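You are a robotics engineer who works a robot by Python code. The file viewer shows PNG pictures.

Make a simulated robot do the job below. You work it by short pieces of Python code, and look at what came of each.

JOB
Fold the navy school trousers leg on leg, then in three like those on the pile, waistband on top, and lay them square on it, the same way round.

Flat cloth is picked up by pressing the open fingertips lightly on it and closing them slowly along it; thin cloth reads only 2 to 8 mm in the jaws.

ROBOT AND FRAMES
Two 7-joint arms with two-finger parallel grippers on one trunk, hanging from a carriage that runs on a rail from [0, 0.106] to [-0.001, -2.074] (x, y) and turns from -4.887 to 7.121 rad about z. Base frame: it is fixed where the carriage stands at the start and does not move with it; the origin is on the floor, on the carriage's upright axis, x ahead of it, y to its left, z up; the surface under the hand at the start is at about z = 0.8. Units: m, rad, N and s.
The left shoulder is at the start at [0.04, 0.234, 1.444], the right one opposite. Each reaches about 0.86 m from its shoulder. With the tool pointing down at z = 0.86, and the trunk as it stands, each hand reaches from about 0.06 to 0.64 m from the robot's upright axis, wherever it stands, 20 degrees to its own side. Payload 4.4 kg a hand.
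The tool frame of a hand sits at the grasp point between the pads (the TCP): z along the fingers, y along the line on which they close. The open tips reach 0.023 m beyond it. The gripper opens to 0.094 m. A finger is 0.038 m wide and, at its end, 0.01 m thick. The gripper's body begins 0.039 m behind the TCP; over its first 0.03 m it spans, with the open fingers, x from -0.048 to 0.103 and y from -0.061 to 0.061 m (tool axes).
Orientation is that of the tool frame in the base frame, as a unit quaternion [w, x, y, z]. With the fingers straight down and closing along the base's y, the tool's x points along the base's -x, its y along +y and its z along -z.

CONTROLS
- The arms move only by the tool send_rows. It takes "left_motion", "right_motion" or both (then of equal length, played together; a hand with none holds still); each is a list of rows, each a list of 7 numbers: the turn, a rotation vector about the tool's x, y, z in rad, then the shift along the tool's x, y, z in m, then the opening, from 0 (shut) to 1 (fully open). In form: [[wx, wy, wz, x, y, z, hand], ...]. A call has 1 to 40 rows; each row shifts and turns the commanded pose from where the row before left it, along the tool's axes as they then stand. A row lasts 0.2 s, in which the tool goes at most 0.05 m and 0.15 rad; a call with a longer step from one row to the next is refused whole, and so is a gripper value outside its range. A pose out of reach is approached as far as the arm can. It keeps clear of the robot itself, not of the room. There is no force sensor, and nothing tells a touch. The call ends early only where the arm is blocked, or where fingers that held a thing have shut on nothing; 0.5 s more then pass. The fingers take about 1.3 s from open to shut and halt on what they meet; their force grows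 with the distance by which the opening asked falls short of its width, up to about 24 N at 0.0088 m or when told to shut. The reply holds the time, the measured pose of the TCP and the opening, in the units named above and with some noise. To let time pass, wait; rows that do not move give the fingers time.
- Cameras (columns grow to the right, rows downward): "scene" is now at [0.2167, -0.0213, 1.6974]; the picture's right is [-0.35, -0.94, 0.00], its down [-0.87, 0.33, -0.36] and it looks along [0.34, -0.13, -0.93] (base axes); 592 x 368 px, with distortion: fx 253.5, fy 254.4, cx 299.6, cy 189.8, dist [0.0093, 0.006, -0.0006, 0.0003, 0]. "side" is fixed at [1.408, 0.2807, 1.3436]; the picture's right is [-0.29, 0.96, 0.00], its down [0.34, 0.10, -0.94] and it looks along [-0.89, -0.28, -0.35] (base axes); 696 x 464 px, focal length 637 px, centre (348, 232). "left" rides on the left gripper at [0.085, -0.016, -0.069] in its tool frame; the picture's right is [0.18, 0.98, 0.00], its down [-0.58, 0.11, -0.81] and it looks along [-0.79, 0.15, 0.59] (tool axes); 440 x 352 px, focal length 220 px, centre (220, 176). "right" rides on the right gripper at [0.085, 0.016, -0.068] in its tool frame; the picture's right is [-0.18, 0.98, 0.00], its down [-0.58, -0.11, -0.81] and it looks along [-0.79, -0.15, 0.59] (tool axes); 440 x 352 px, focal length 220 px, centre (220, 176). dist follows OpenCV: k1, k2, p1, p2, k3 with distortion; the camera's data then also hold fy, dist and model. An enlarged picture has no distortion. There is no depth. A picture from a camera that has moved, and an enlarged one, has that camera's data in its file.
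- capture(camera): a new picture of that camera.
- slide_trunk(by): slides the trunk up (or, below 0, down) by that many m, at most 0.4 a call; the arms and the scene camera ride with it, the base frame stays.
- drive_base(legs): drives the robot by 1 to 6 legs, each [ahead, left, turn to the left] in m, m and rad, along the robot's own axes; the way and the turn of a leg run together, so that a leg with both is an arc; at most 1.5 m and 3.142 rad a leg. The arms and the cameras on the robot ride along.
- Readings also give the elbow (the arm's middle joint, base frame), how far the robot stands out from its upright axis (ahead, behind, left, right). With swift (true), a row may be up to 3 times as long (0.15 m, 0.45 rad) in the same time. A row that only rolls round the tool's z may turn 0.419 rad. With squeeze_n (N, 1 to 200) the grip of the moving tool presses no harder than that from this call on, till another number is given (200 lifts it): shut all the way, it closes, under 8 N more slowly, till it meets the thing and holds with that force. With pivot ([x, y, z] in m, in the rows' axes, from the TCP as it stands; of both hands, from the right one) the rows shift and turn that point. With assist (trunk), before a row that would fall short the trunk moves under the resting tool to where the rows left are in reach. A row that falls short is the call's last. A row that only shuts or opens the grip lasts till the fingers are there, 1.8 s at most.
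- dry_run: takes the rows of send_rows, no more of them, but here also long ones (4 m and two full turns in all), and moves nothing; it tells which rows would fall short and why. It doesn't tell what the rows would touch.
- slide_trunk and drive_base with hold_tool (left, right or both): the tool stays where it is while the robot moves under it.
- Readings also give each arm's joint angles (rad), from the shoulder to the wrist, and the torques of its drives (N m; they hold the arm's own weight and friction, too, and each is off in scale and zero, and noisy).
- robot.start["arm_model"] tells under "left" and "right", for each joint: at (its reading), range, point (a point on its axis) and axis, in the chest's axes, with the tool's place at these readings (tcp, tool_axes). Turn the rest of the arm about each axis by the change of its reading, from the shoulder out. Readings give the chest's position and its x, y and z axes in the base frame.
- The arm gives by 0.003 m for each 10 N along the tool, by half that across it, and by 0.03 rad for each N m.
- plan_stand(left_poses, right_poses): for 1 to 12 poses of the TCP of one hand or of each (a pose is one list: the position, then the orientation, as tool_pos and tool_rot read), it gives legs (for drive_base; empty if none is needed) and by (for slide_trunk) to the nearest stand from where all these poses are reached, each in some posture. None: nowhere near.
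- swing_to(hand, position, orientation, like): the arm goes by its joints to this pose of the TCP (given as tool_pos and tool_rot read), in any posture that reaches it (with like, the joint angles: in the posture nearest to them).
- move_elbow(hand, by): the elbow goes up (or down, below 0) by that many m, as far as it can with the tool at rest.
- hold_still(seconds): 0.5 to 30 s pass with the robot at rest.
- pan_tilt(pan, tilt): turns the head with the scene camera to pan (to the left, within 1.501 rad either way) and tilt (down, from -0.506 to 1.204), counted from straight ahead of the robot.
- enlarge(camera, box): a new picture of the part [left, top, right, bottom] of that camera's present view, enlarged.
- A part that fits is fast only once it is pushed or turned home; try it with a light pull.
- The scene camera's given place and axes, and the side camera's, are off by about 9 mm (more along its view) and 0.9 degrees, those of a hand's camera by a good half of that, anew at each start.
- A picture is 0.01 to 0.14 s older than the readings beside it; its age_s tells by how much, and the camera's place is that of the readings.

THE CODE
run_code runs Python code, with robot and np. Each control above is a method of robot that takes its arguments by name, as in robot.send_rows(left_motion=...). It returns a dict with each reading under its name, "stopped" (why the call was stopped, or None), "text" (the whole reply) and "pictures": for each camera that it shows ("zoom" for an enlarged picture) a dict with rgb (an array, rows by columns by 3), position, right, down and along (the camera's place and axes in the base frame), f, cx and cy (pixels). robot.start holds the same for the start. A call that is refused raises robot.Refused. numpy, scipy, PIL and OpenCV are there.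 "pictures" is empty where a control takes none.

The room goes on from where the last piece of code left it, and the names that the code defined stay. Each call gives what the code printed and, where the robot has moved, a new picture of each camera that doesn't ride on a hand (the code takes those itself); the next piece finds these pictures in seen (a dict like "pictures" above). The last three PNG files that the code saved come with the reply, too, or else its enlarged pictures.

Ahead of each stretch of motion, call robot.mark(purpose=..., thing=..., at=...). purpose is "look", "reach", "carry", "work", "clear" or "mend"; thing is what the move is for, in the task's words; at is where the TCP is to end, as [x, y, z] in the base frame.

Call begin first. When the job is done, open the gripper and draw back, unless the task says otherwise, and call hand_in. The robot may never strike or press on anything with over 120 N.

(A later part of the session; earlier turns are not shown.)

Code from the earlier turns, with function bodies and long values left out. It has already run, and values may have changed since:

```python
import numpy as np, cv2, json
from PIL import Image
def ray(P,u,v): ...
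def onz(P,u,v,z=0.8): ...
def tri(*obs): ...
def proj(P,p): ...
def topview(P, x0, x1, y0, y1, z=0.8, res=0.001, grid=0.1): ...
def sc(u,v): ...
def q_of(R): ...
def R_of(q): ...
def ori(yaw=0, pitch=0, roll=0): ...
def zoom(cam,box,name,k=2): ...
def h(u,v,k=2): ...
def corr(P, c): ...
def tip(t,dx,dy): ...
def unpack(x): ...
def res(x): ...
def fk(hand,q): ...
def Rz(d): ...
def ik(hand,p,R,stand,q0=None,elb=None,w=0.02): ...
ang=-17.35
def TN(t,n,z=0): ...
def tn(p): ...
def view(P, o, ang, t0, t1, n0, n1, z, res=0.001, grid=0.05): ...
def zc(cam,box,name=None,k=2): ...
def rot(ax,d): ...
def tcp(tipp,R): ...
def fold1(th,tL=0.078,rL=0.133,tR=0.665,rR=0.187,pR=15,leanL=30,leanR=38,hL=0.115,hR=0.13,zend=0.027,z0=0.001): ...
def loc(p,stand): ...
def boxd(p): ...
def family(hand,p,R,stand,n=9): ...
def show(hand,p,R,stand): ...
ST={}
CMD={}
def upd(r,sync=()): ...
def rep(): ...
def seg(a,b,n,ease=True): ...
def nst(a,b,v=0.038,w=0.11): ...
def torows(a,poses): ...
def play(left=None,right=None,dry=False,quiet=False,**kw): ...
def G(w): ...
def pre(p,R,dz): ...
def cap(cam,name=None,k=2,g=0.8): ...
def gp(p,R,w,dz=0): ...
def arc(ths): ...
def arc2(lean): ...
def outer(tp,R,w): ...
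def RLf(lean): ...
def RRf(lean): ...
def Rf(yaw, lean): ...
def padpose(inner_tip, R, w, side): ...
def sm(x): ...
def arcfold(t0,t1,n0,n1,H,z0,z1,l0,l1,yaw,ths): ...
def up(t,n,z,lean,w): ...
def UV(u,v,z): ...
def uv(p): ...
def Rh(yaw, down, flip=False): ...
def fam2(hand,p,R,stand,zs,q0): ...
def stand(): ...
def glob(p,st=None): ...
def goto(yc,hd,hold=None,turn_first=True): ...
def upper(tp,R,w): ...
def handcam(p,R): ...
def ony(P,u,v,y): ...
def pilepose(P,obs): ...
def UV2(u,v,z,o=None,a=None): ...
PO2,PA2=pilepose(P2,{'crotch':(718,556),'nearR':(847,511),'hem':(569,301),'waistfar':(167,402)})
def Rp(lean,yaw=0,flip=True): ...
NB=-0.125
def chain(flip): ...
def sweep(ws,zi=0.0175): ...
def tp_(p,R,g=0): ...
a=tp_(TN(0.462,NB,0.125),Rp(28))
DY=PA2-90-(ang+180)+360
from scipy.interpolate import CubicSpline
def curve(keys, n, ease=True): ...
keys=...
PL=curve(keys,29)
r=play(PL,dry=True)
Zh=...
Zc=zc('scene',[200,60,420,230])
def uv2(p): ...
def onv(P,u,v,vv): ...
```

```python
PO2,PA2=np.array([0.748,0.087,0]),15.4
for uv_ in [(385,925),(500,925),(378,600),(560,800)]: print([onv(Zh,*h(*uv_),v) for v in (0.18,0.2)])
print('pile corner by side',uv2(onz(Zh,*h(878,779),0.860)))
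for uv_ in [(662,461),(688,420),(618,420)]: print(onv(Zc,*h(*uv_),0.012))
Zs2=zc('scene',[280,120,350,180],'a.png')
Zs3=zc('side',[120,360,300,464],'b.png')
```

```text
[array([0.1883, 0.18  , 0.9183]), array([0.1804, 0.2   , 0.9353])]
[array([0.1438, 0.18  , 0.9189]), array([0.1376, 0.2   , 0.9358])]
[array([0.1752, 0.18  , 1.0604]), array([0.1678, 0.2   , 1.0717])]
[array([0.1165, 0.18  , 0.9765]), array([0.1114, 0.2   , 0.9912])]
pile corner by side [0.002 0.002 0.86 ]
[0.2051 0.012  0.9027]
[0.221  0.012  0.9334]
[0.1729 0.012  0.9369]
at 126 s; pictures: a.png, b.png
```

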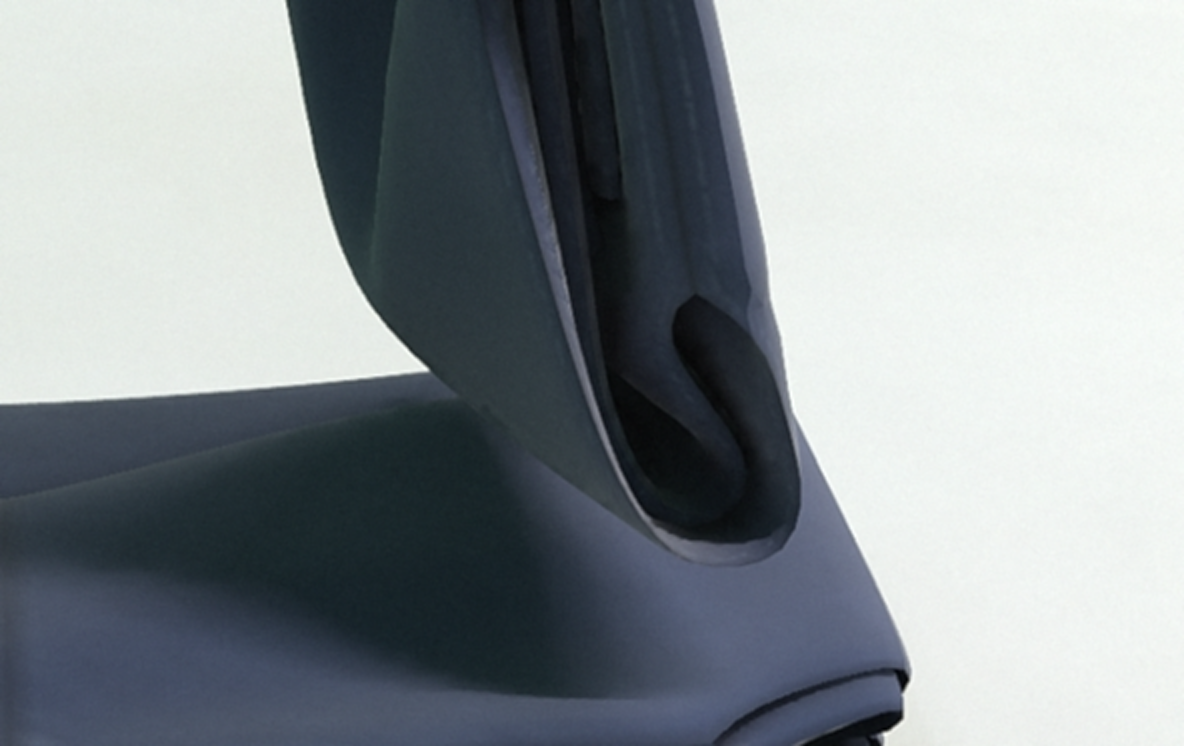

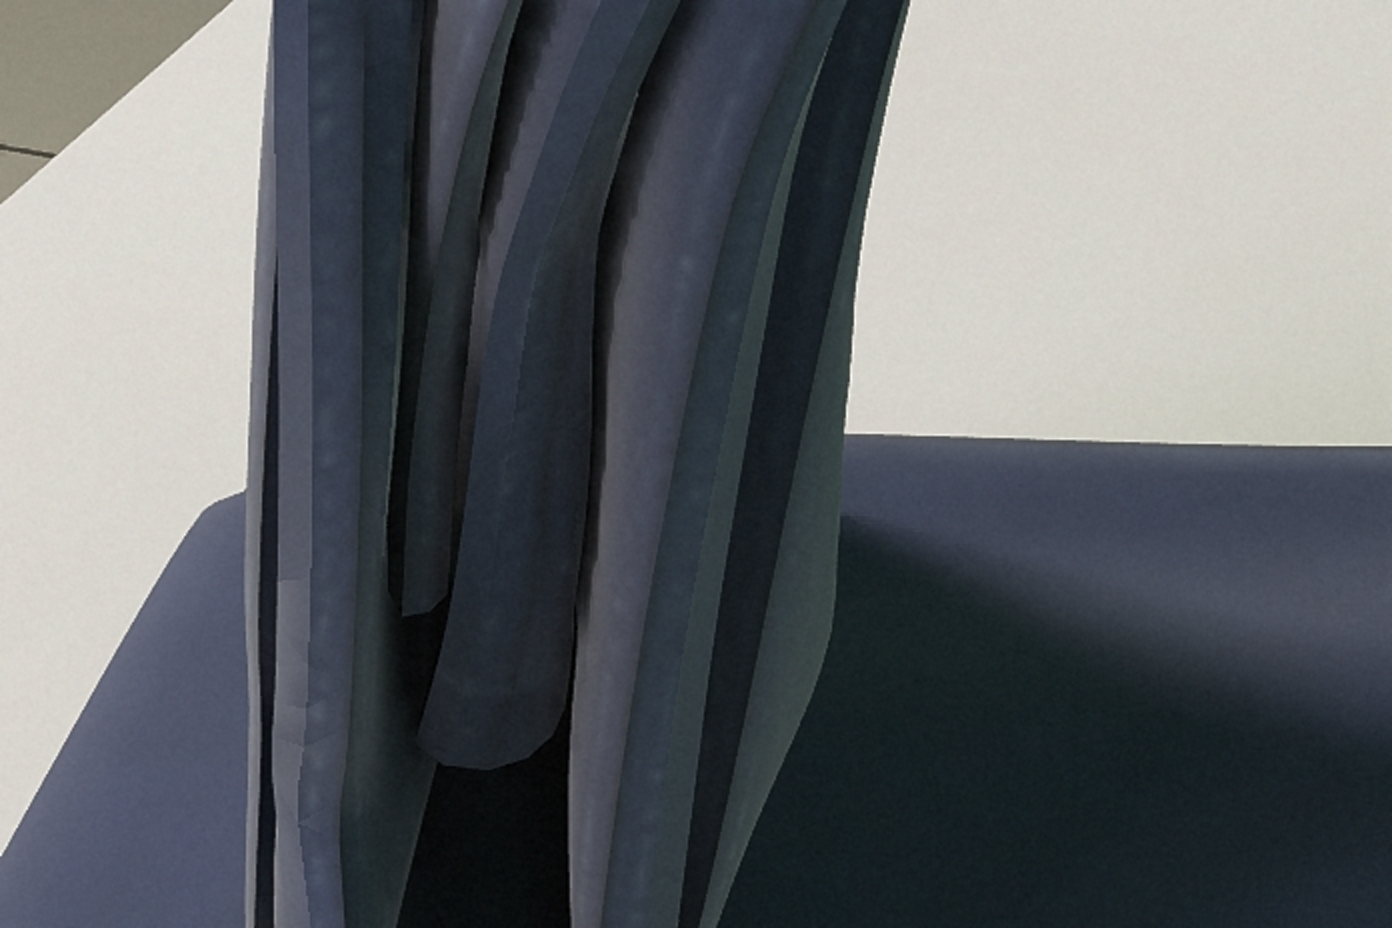

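```python
DY0=DY;DY=PA2-90-(ang+180)+360
cur=CMD['left'][0]+0.023*CMD['left'][1][:,2]
VV=0.099
keys=[(cur,28,DY0),(UV2(0.217,VV,1.092),29,DY-9),(UV2(0.205,VV,1.066),35,DY-9),(UV2(0.170,VV,1.033),44,DY-7),(UV2(0.130,VV,0.995),53,DY-4)]
PLa=curve(keys,13)
keys2=[keys[-1],(UV2(0.105,VV,0.967),59,DY-3),(UV2(0.068,VV,0.925),68,DY-1),(UV2(0.042,VV,0.892),75,DY)]
PLb=curve(keys2,9)
r=play(PLa+PLb,dry=True)
if 'every row' in r['text']:
    play(PLa);Zh=zc('side',[90,250,400,464],'a.png');Zc=zc('scene',[230,95,380,215],'b.png')
```

```text
DRY: left hand would fall short: row 4 (row 4: the arm is stretched; short by 0.005 m and 0.017 rad; another posture of the arm reaches the last pose; with assist the robot looks for a place from which the rows are in reach)
at 126 s; pictures: scene, side
```

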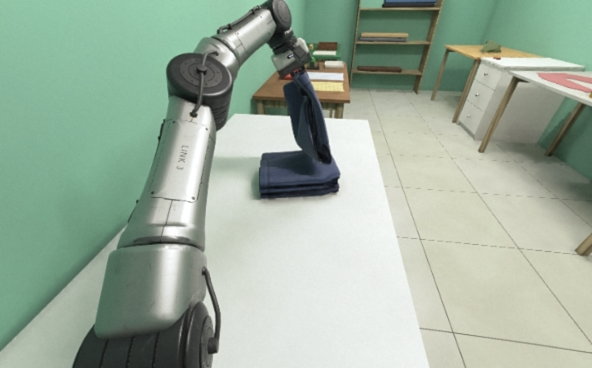

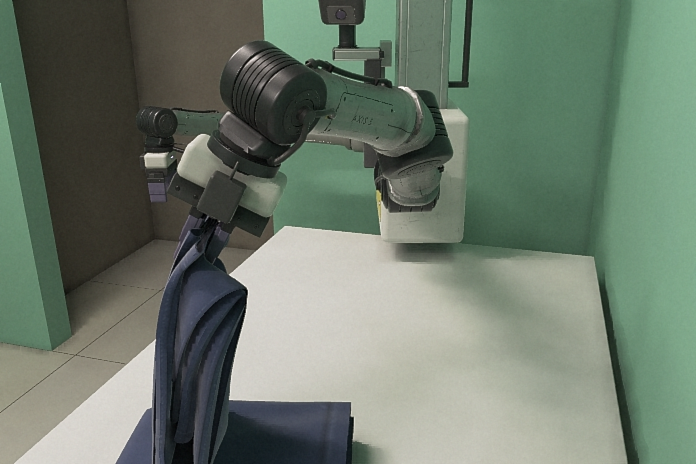

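```python
g=CMD['left'][2]
r=goto(stand()[0]-0.057,stand()[1]);CMD['left'][2]=0
cur=CMD['left'][0]+0.023*CMD['left'][1][:,2];print(uv2(cur))
keys=[(cur,28,DY0),(UV2(0.212,VV,1.088),33,DY-7),(UV2(0.200,VV,1.062),38,DY-9),(UV2(0.168,VV,1.031),45,DY-7),(UV2(0.130,VV,0.995),53,DY-4)]
PLa=curve(keys,10)
r=play(PLa+PLb,dry=True)
if 'every row' in r['text']:
    play(PLa);Zh=zc('side',[90,250,400,464],'a.png');Zc=zc('scene',[230,95,380,215],'b.png')
```

```text
left [ 0.8936 -0.0794  1.1242] err [0. 0. 0.] 0.0 gap 0.0139 elb [0.567, 0.058, 1.169] q [-0.023, 2.061, -0.264, 0.576, 2.48, -1.543, 0.628] tq [8.7, 19.7, 4.85, -3.4, 0.58, 0.4, 0.11]
right [ 0.078  -0.6512  0.9011] err [0. 0. 0.] 0.0 gap 0.0925 elb [-0.209, -0.51, 0.999] q [1.548, 0.353, -1.34, 1.288, 1.485, -1.778, 0.922] tq [25.15, -1.18, 8.86, 2.61, 0.01, -0.11, 0.11]
t 128.0 base [0.0004, -0.0272, -1.29] chest [0.0001, -0.0289, 1.0007] out [0.67, 0.09, 0.9, 0.41] stopped None
(-0.0289, np.float64(-73.72168960869638), 1.0007)
[0.2099 0.0964 1.1039]
DRY: every row is in reach
left [0.8746 0.0038 1.0086] err [ 0.0003 -0.0022 -0.0002] 0.4 gap 0.0137 elb [0.537, 0.216, 1.057] q [1.234, 2.023, -1.182, 1.065, 2.452, -1.229, 0.482] tq [-3.69, 6.48, 8.15, -0.56, 0.87, 0.34, 0.0]
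right [ 0.0782 -0.653   0.9018] err [ 0.0002 -0.0018  0.0007] 0.1 gap 0.0925 elb [-0.209, -0.51, 0.999] q [1.548, 0.353, -1.34, 1.288, 1.484, -1.778, 0.922] tq [24.51, -1.15, 9.36, 2.58, 0.02, -0.21, -0.02]
t 130.7 base [0.0004, -0.0275, -1.29] chest [0.0004, -0.0305, 1.0007] out [0.67, 0.16, 0.92, 0.41] stopped None
at 131 s; pictures: scene, side, a.png, b.png
```

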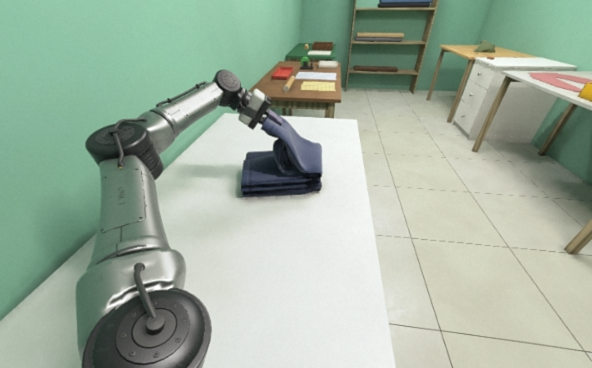

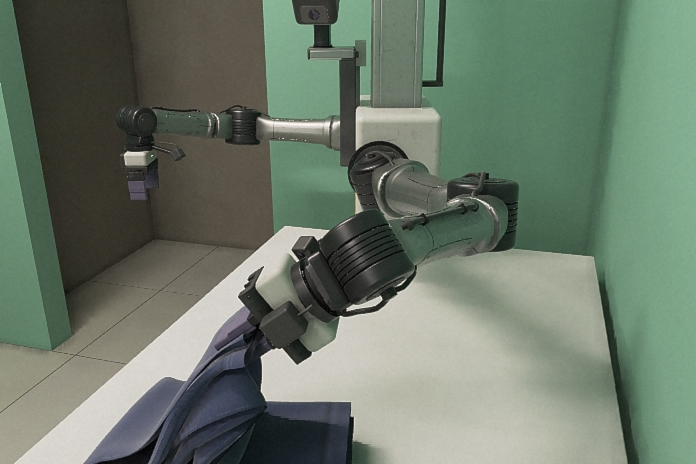

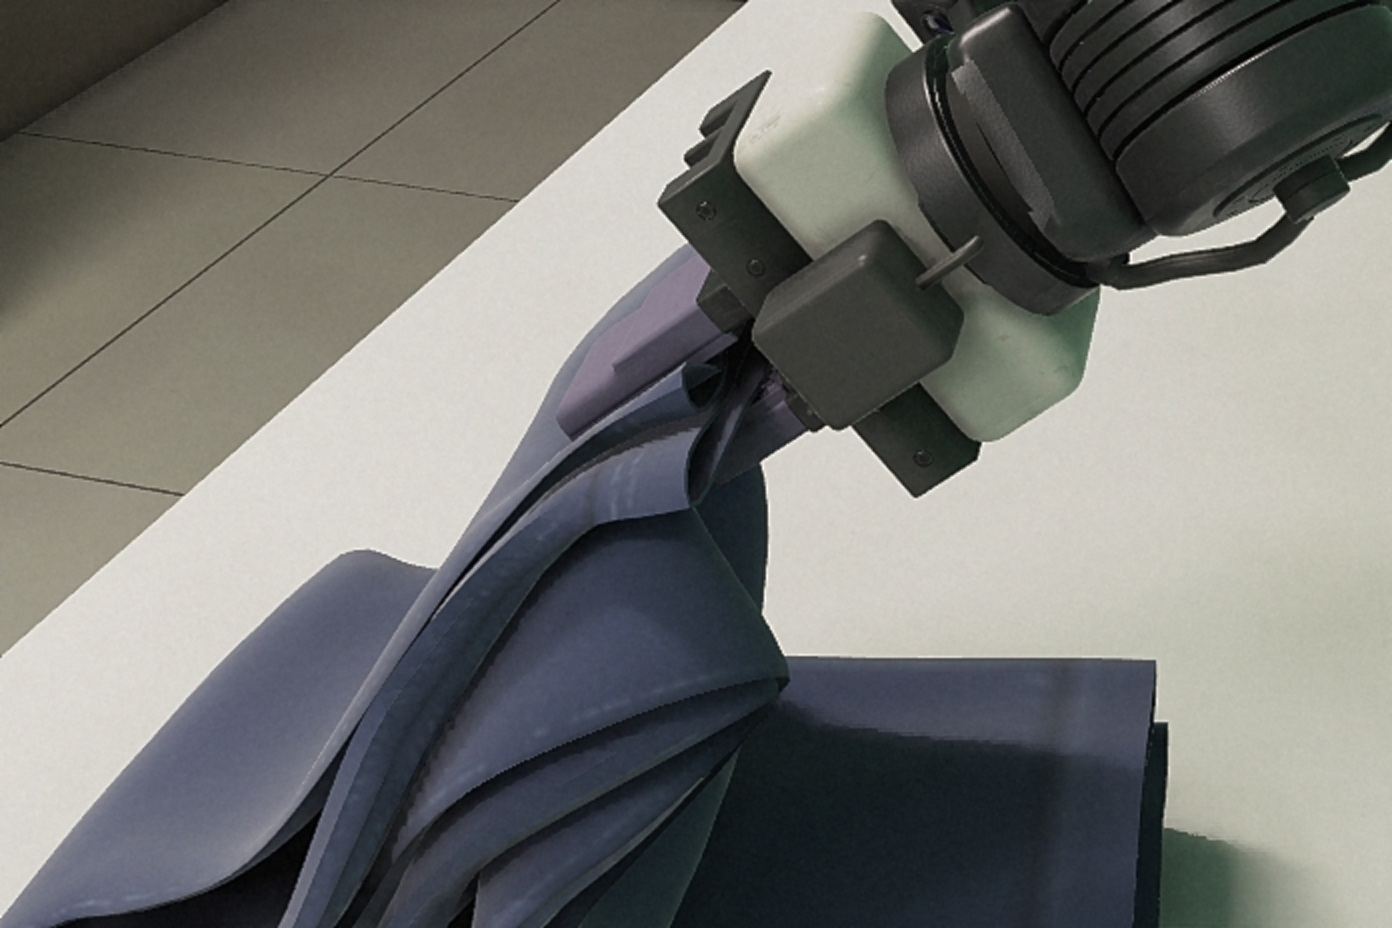

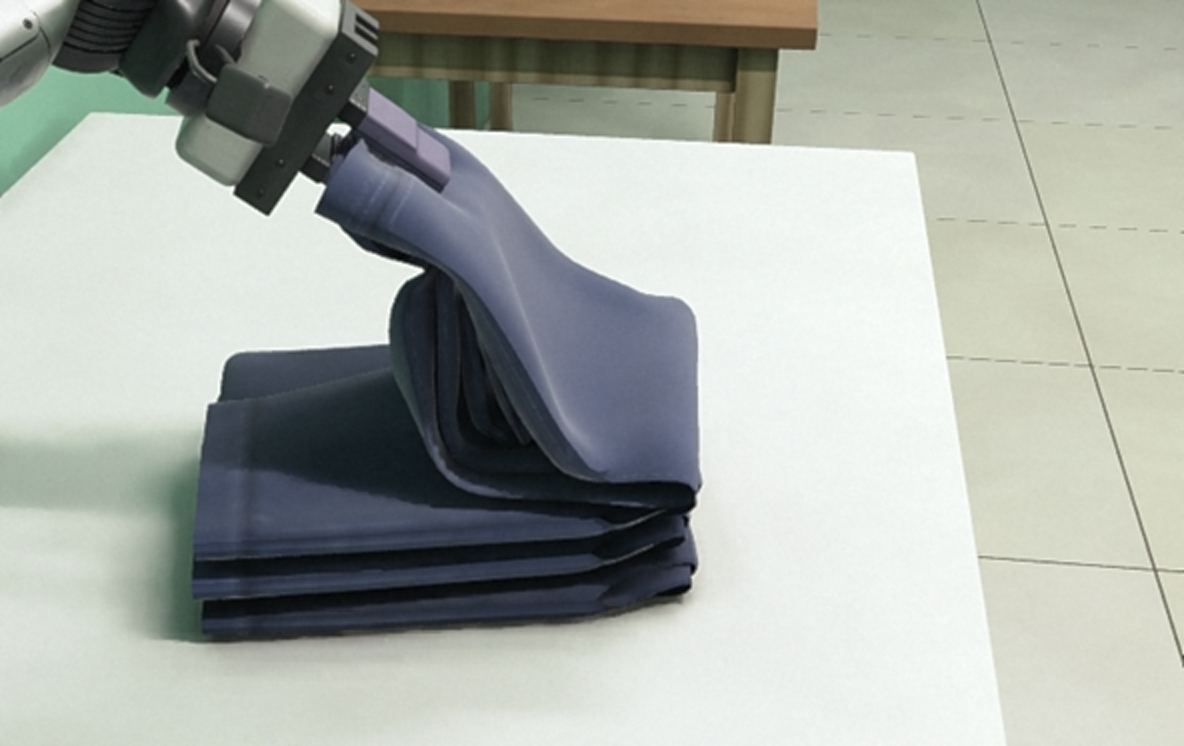

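```python
print('pile',[uv2(onz(Zc,*h(*a),z)) for a,z in [((194,558),0.848),((208,405),0.864),((228,358),0.855)]])
print('fold near',uv2(onz(Zc,*h(699,490),0.876)),'fold far',[uv2(onz(Zc,*h(690,305),z)) for z in (0.88,0.89,0.90)],'crotch',uv2(onz(Zc,*h(585,478),0.89)))
print(uv2(tri((Zh,*h(345,555)),(Zc,*h(697,484)))[0]), uv2(tri((Zh,*h(789,682)),(Zc,*h(392,320)))[0]))
Lc=cap('left','a.png')
```

```text
pile [array([0.001 , 0.0075, 0.848 ]), array([0.0057, 0.1318, 0.864 ]), array([0.0139, 0.2033, 0.855 ])]
fold near [ 0.2497 -0.0088  0.876 ] fold far [array([0.2866, 0.185 , 0.88  ]), array([0.2818, 0.1649, 0.89  ]), array([0.2769, 0.1448, 0.9   ])] crotch [ 0.1922 -0.0121  0.89  ]
[ 0.2459 -0.015   0.8831] [0.1006 0.0995 0.9229]
at 131 s; pictures: a.png
```

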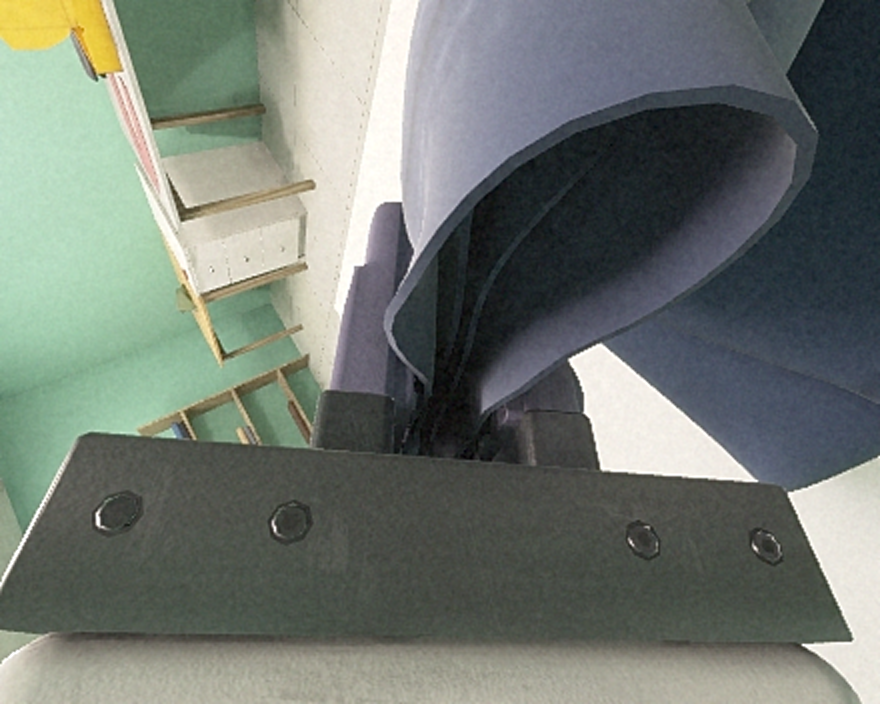

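```python
keys2=[keys[-1],(UV2(0.098,0.100,0.970),59,DY-2),(UV2(0.060,0.102,0.928),68,DY+1),(UV2(0.038,0.102,0.892),75,DY+1)]
PLb=curve(keys2,10)
r=play(PLb,dry=True)
if 'every row' in r['text']:
    play(PLb);Zh=zc('side',[60,290,440,464],'a.png');Zc=zc('scene',[210,115,350,215],'b.png');Lc=cap('left','c.png')
```

```text
DRY: every row is in reach
left [0.8498 0.0962 0.8978] err [-0.0004 -0.0026 -0.0002] 0.3 gap 0.0135 elb [0.48, 0.268, 0.912] q [1.997, 2.253, -1.646, 1.136, 2.452, -1.178, 0.241] tq [-10.75, -7.15, 7.54, 2.48, 0.71, 0.26, 0.1]
right [ 0.0781 -0.6528  0.9021] err [ 0.0001 -0.0016  0.001 ] 0.1 gap 0.0925 elb [-0.209, -0.51, 1.0] q [1.546, 0.353, -1.34, 1.288, 1.484, -1.778, 0.922] tq [24.34, -0.53, 8.97, 2.56, -0.03, -0.06, 0.0]
t 133.4 base [0.0004, -0.0275, -1.29] chest [0.0002, -0.0304, 1.0015] out [0.67, 0.23, 0.9, 0.41] stopped None
at 134 s; pictures: scene, side, a.png, b.png, c.png
```

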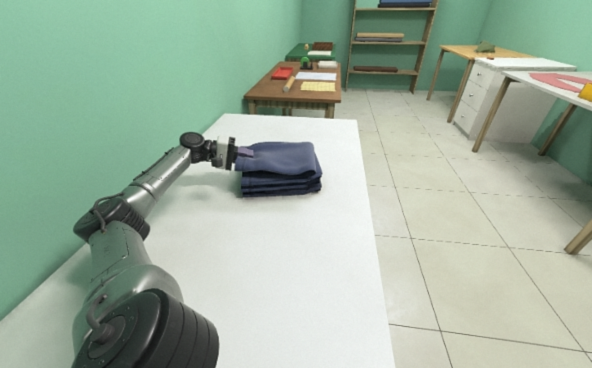

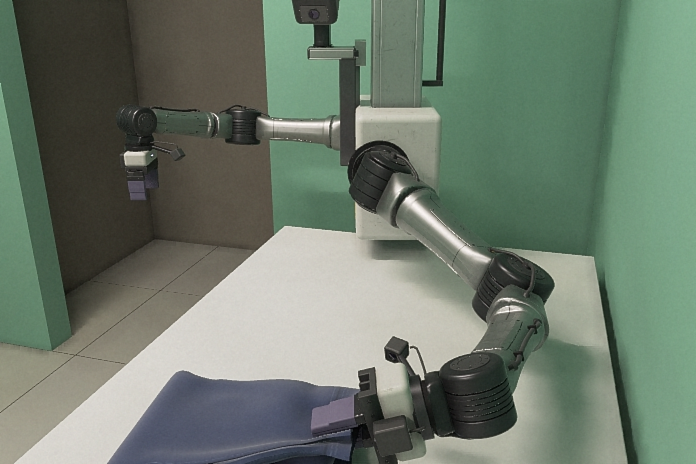

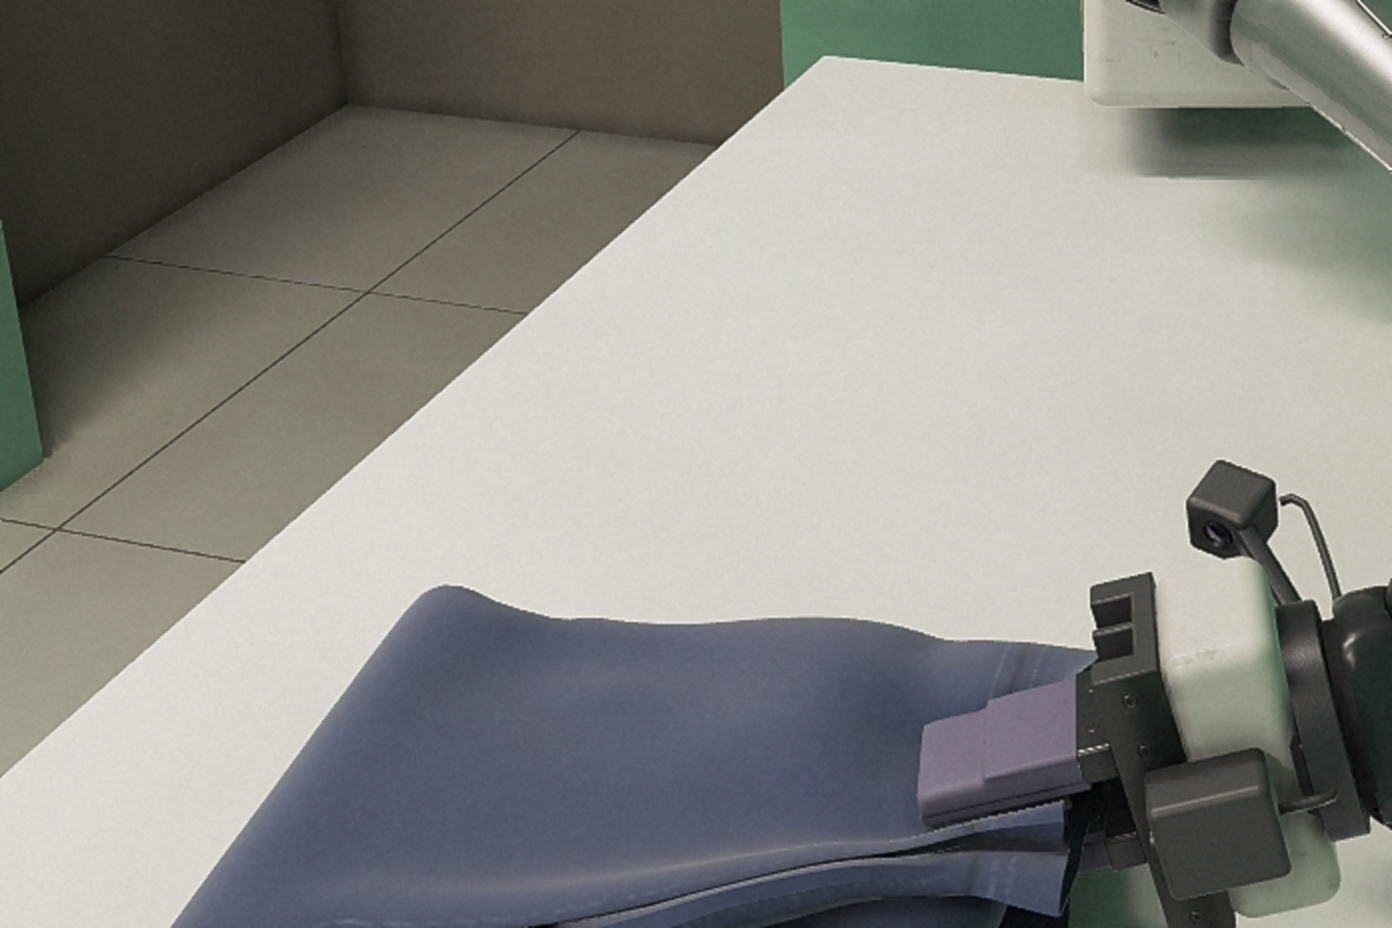

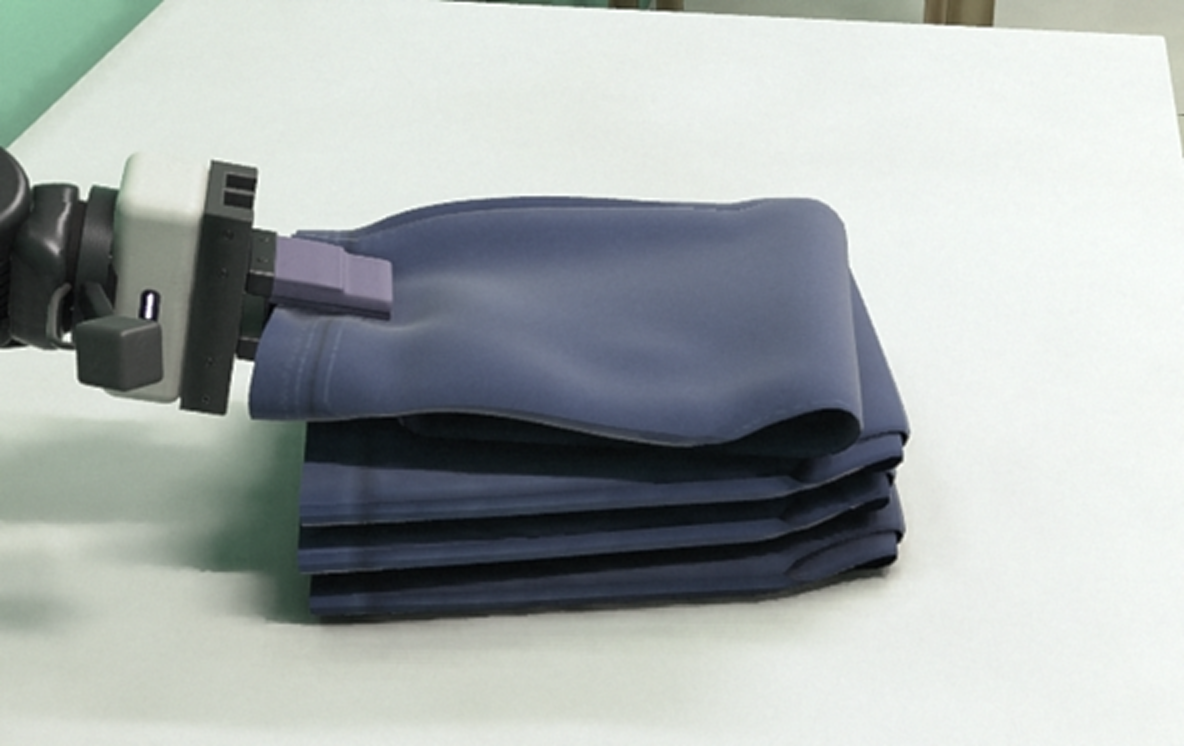

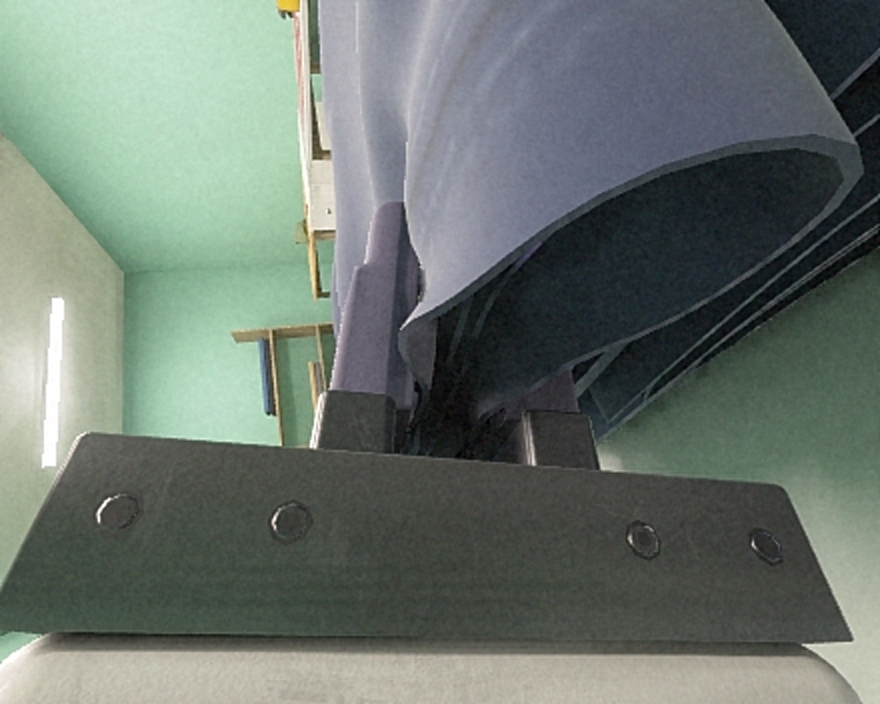

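```python
def T2(a,b):
    p,e=tri((Zh,*h(*a)),(Zc,*h(*b)));return uv2(p),round(e[0],4)
print('fold near',T2((430,591),(858,418)),'waist near',T2((1097,650),(250,410)),'waist far low',T2((1060,914),(297,233)))
print('fold far',[uv2(onz(Zc,*h(835,210),z)) for z in (0.885,0.895)],'knee near',[uv2(onz(Zc,*h(402,425),z)) for z in (0.87,0.88)],'crotch',[uv2(onz(Zc,*h(700,446),z)) for z in (0.875,0.885)])
print('knee far',[uv2(onz(Zh,*h(1003,915),z)) for z in (0.875,0.885)])
print('pile',[uv2(onz(Zc,*h(*a),z)) for a,z in [((301,524),0.848),((909,435),0.859)]])
Zk=zc('scene',[230,150,330,200],'a.png');Zl=zc('side',[250,390,400,464],'b.png')
Image.fromarray((255*(cv2.resize(Zk['rgb'],None,fx=2,fy=2,interpolation=cv2.INTER_CUBIC)/255.)**0.55).astype(np.uint8)).save('a.png')
Image.fromarray((255*(cv2.resize(Zl['rgb'],None,fx=2,fy=2,interpolation=cv2.INTER_CUBIC)/255.)**0.55).astype(np.uint8)).save('b.png')
```

```text
fold near (array([ 0.2269, -0.0143,  0.8926]), 0.0008) waist near (array([-0.0115,  0.0216,  0.895 ]), 0.0021) waist far low (array([0.0002, 0.1616, 0.9036]), 0.0)
fold far [array([0.2568, 0.1897, 0.885 ]), array([0.2527, 0.1693, 0.895 ])] knee near [array([0.0443, 0.0427, 0.87  ]), array([0.0452, 0.0264, 0.88  ])] crotch [array([0.1656, 0.0015, 0.875 ]), array([ 0.1637, -0.014 ,  0.885 ])]
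knee far [array([0.0179, 0.1285, 0.875 ]), array([0.0172, 0.1403, 0.885 ])]
pile [array([0.001 , 0.0071, 0.848 ]), array([0.2587, 0.0225, 0.859 ])]
at 134 s; pictures: a.png, b.png
```

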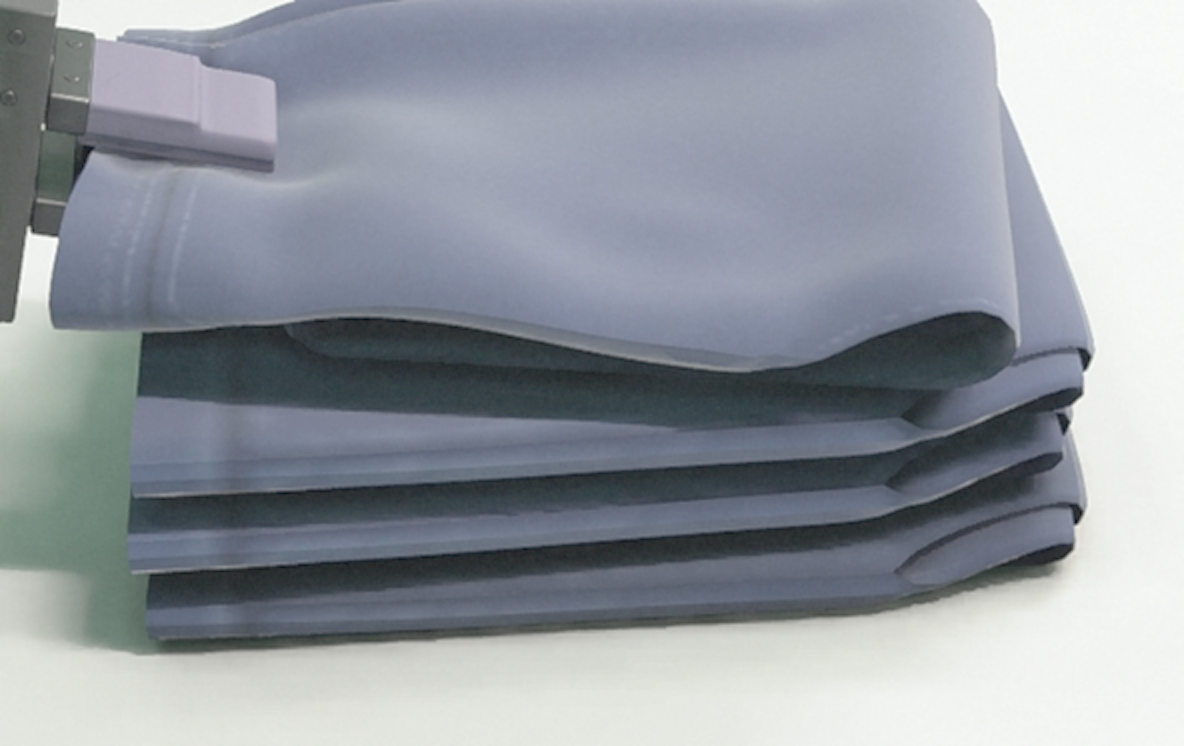

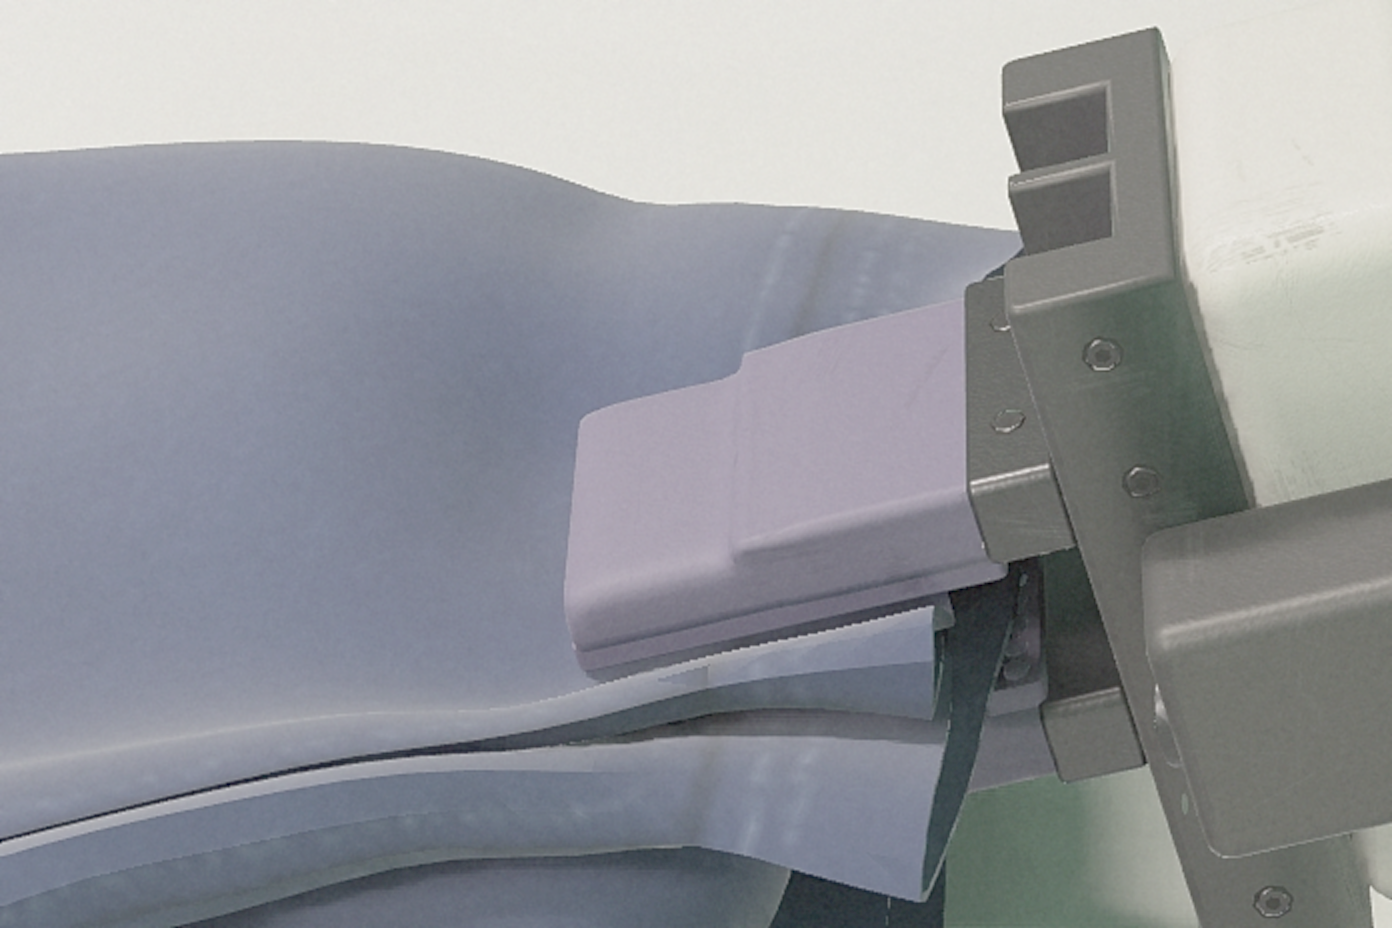

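```python
def lowp(u,v,z,lean,w,yaw=None): return padpose(UV2(u,v,z),Rp(lean,DY+1 if yaw is None else yaw),w,-1)
a=lowp(0.036,0.102,0.881,75,0.036);b=lowp(0.0,0.102,0.880,70,0.038);c=lowp(-0.036,0.100,0.880,61,0.038);d=lowp(-0.055,0.085,0.93,50,0.038)
PL=seg(CMD['left'],a,3,False)+seg(a,b,4,False)+seg(b,c,3,False)+seg(c,d,3)
r=play(PL,dry=True)
if 'every row' in r['text']:
    robot.mark(purpose='clear',thing='folded navy trousers on the pile',at=[float(x) for x in d[0]])
    play(PL);Zh=zc('side',[60,290,440,464],'a.png');Zc=zc('scene',[210,115,350,215],'b.png');Lc=cap('left','c.png')
```

```text
DRY: every row is in reach
left [0.8142 0.1657 0.9594] err [ 0.0004 -0.0021  0.0001] 0.4 gap 0.0369 elb [0.456, 0.302, 1.01] q [1.562, 2.314, -1.381, 1.182, 2.297, -1.358, 0.422] tq [-14.52, 0.57, 8.05, 1.16, 0.56, 0.33, 0.06]
right [ 0.0783 -0.6527  0.9016] err [ 0.0003 -0.0015  0.0005] 0.1 gap 0.0925 elb [-0.209, -0.51, 1.0] q [1.546, 0.353, -1.342, 1.288, 1.484, -1.777, 0.922] tq [25.24, -0.74, 9.2, 2.25, 0.13, -0.13, -0.02]
t 136.6 base [0.0004, -0.0275, -1.29] chest [0.0004, -0.0303, 1.0014] out [0.67, 0.26, 0.89, 0.41] stopped None
at 137 s; pictures: scene, side, a.png, b.png, c.png
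```

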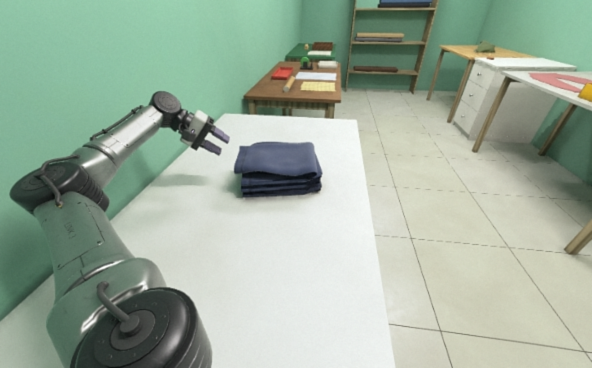

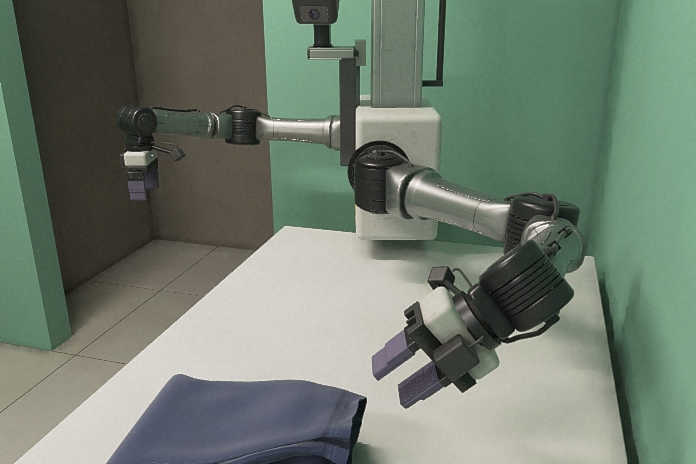

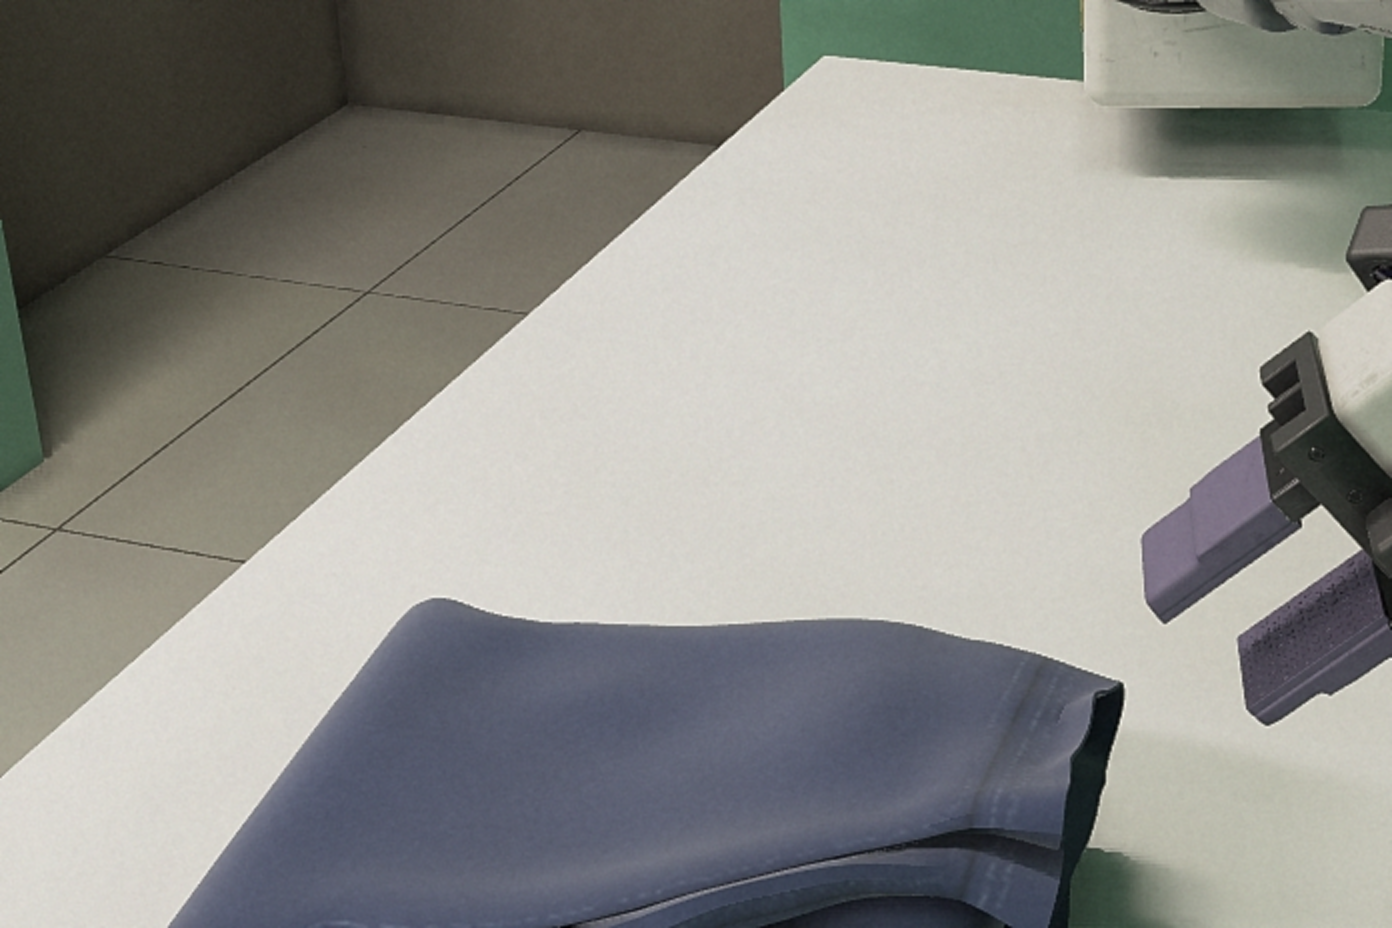

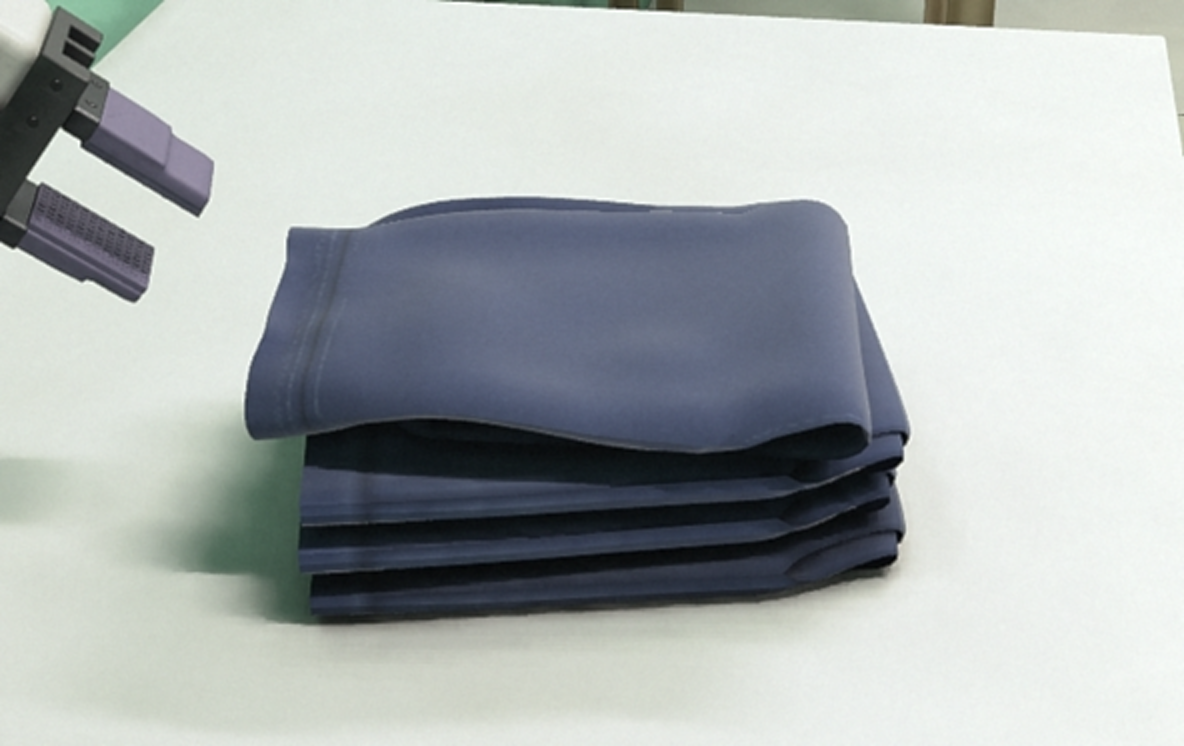

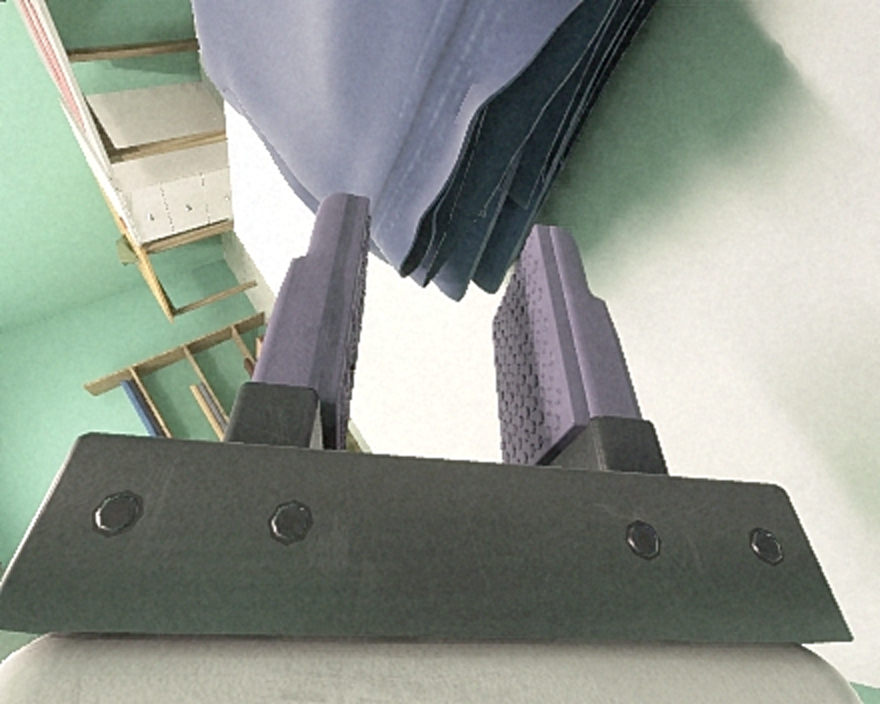

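```python
def bright(P,name,k=2,g=0.5): Image.fromarray((255*(cv2.resize(P['rgb'],None,fx=k,fy=k,interpolation=cv2.INTER_CUBIC)/255.)**g).astype(np.uint8)).save(name)
print('fold near',T2((422,604),(866,432)),'waist near',T2((1123,686),(245,420)),'waist far',T2((1059,835),(289,228)))
bright(zc('scene',[232,150,312,200]),'a.png');bright(zc('side',[230,390,380,464]),'b.png');bright(zc('left',[190,0,340,160]),'c.png',3)
```

```text
fold near (array([ 0.2304, -0.0155,  0.8863]), 0.0005) waist near (array([-0.0178,  0.0294,  0.8859]), 0.0003) waist far (array([-0.0001,  0.1425,  0.9153]), 0.0009)
at 137 s; pictures: a.png, b.png, c.png
```

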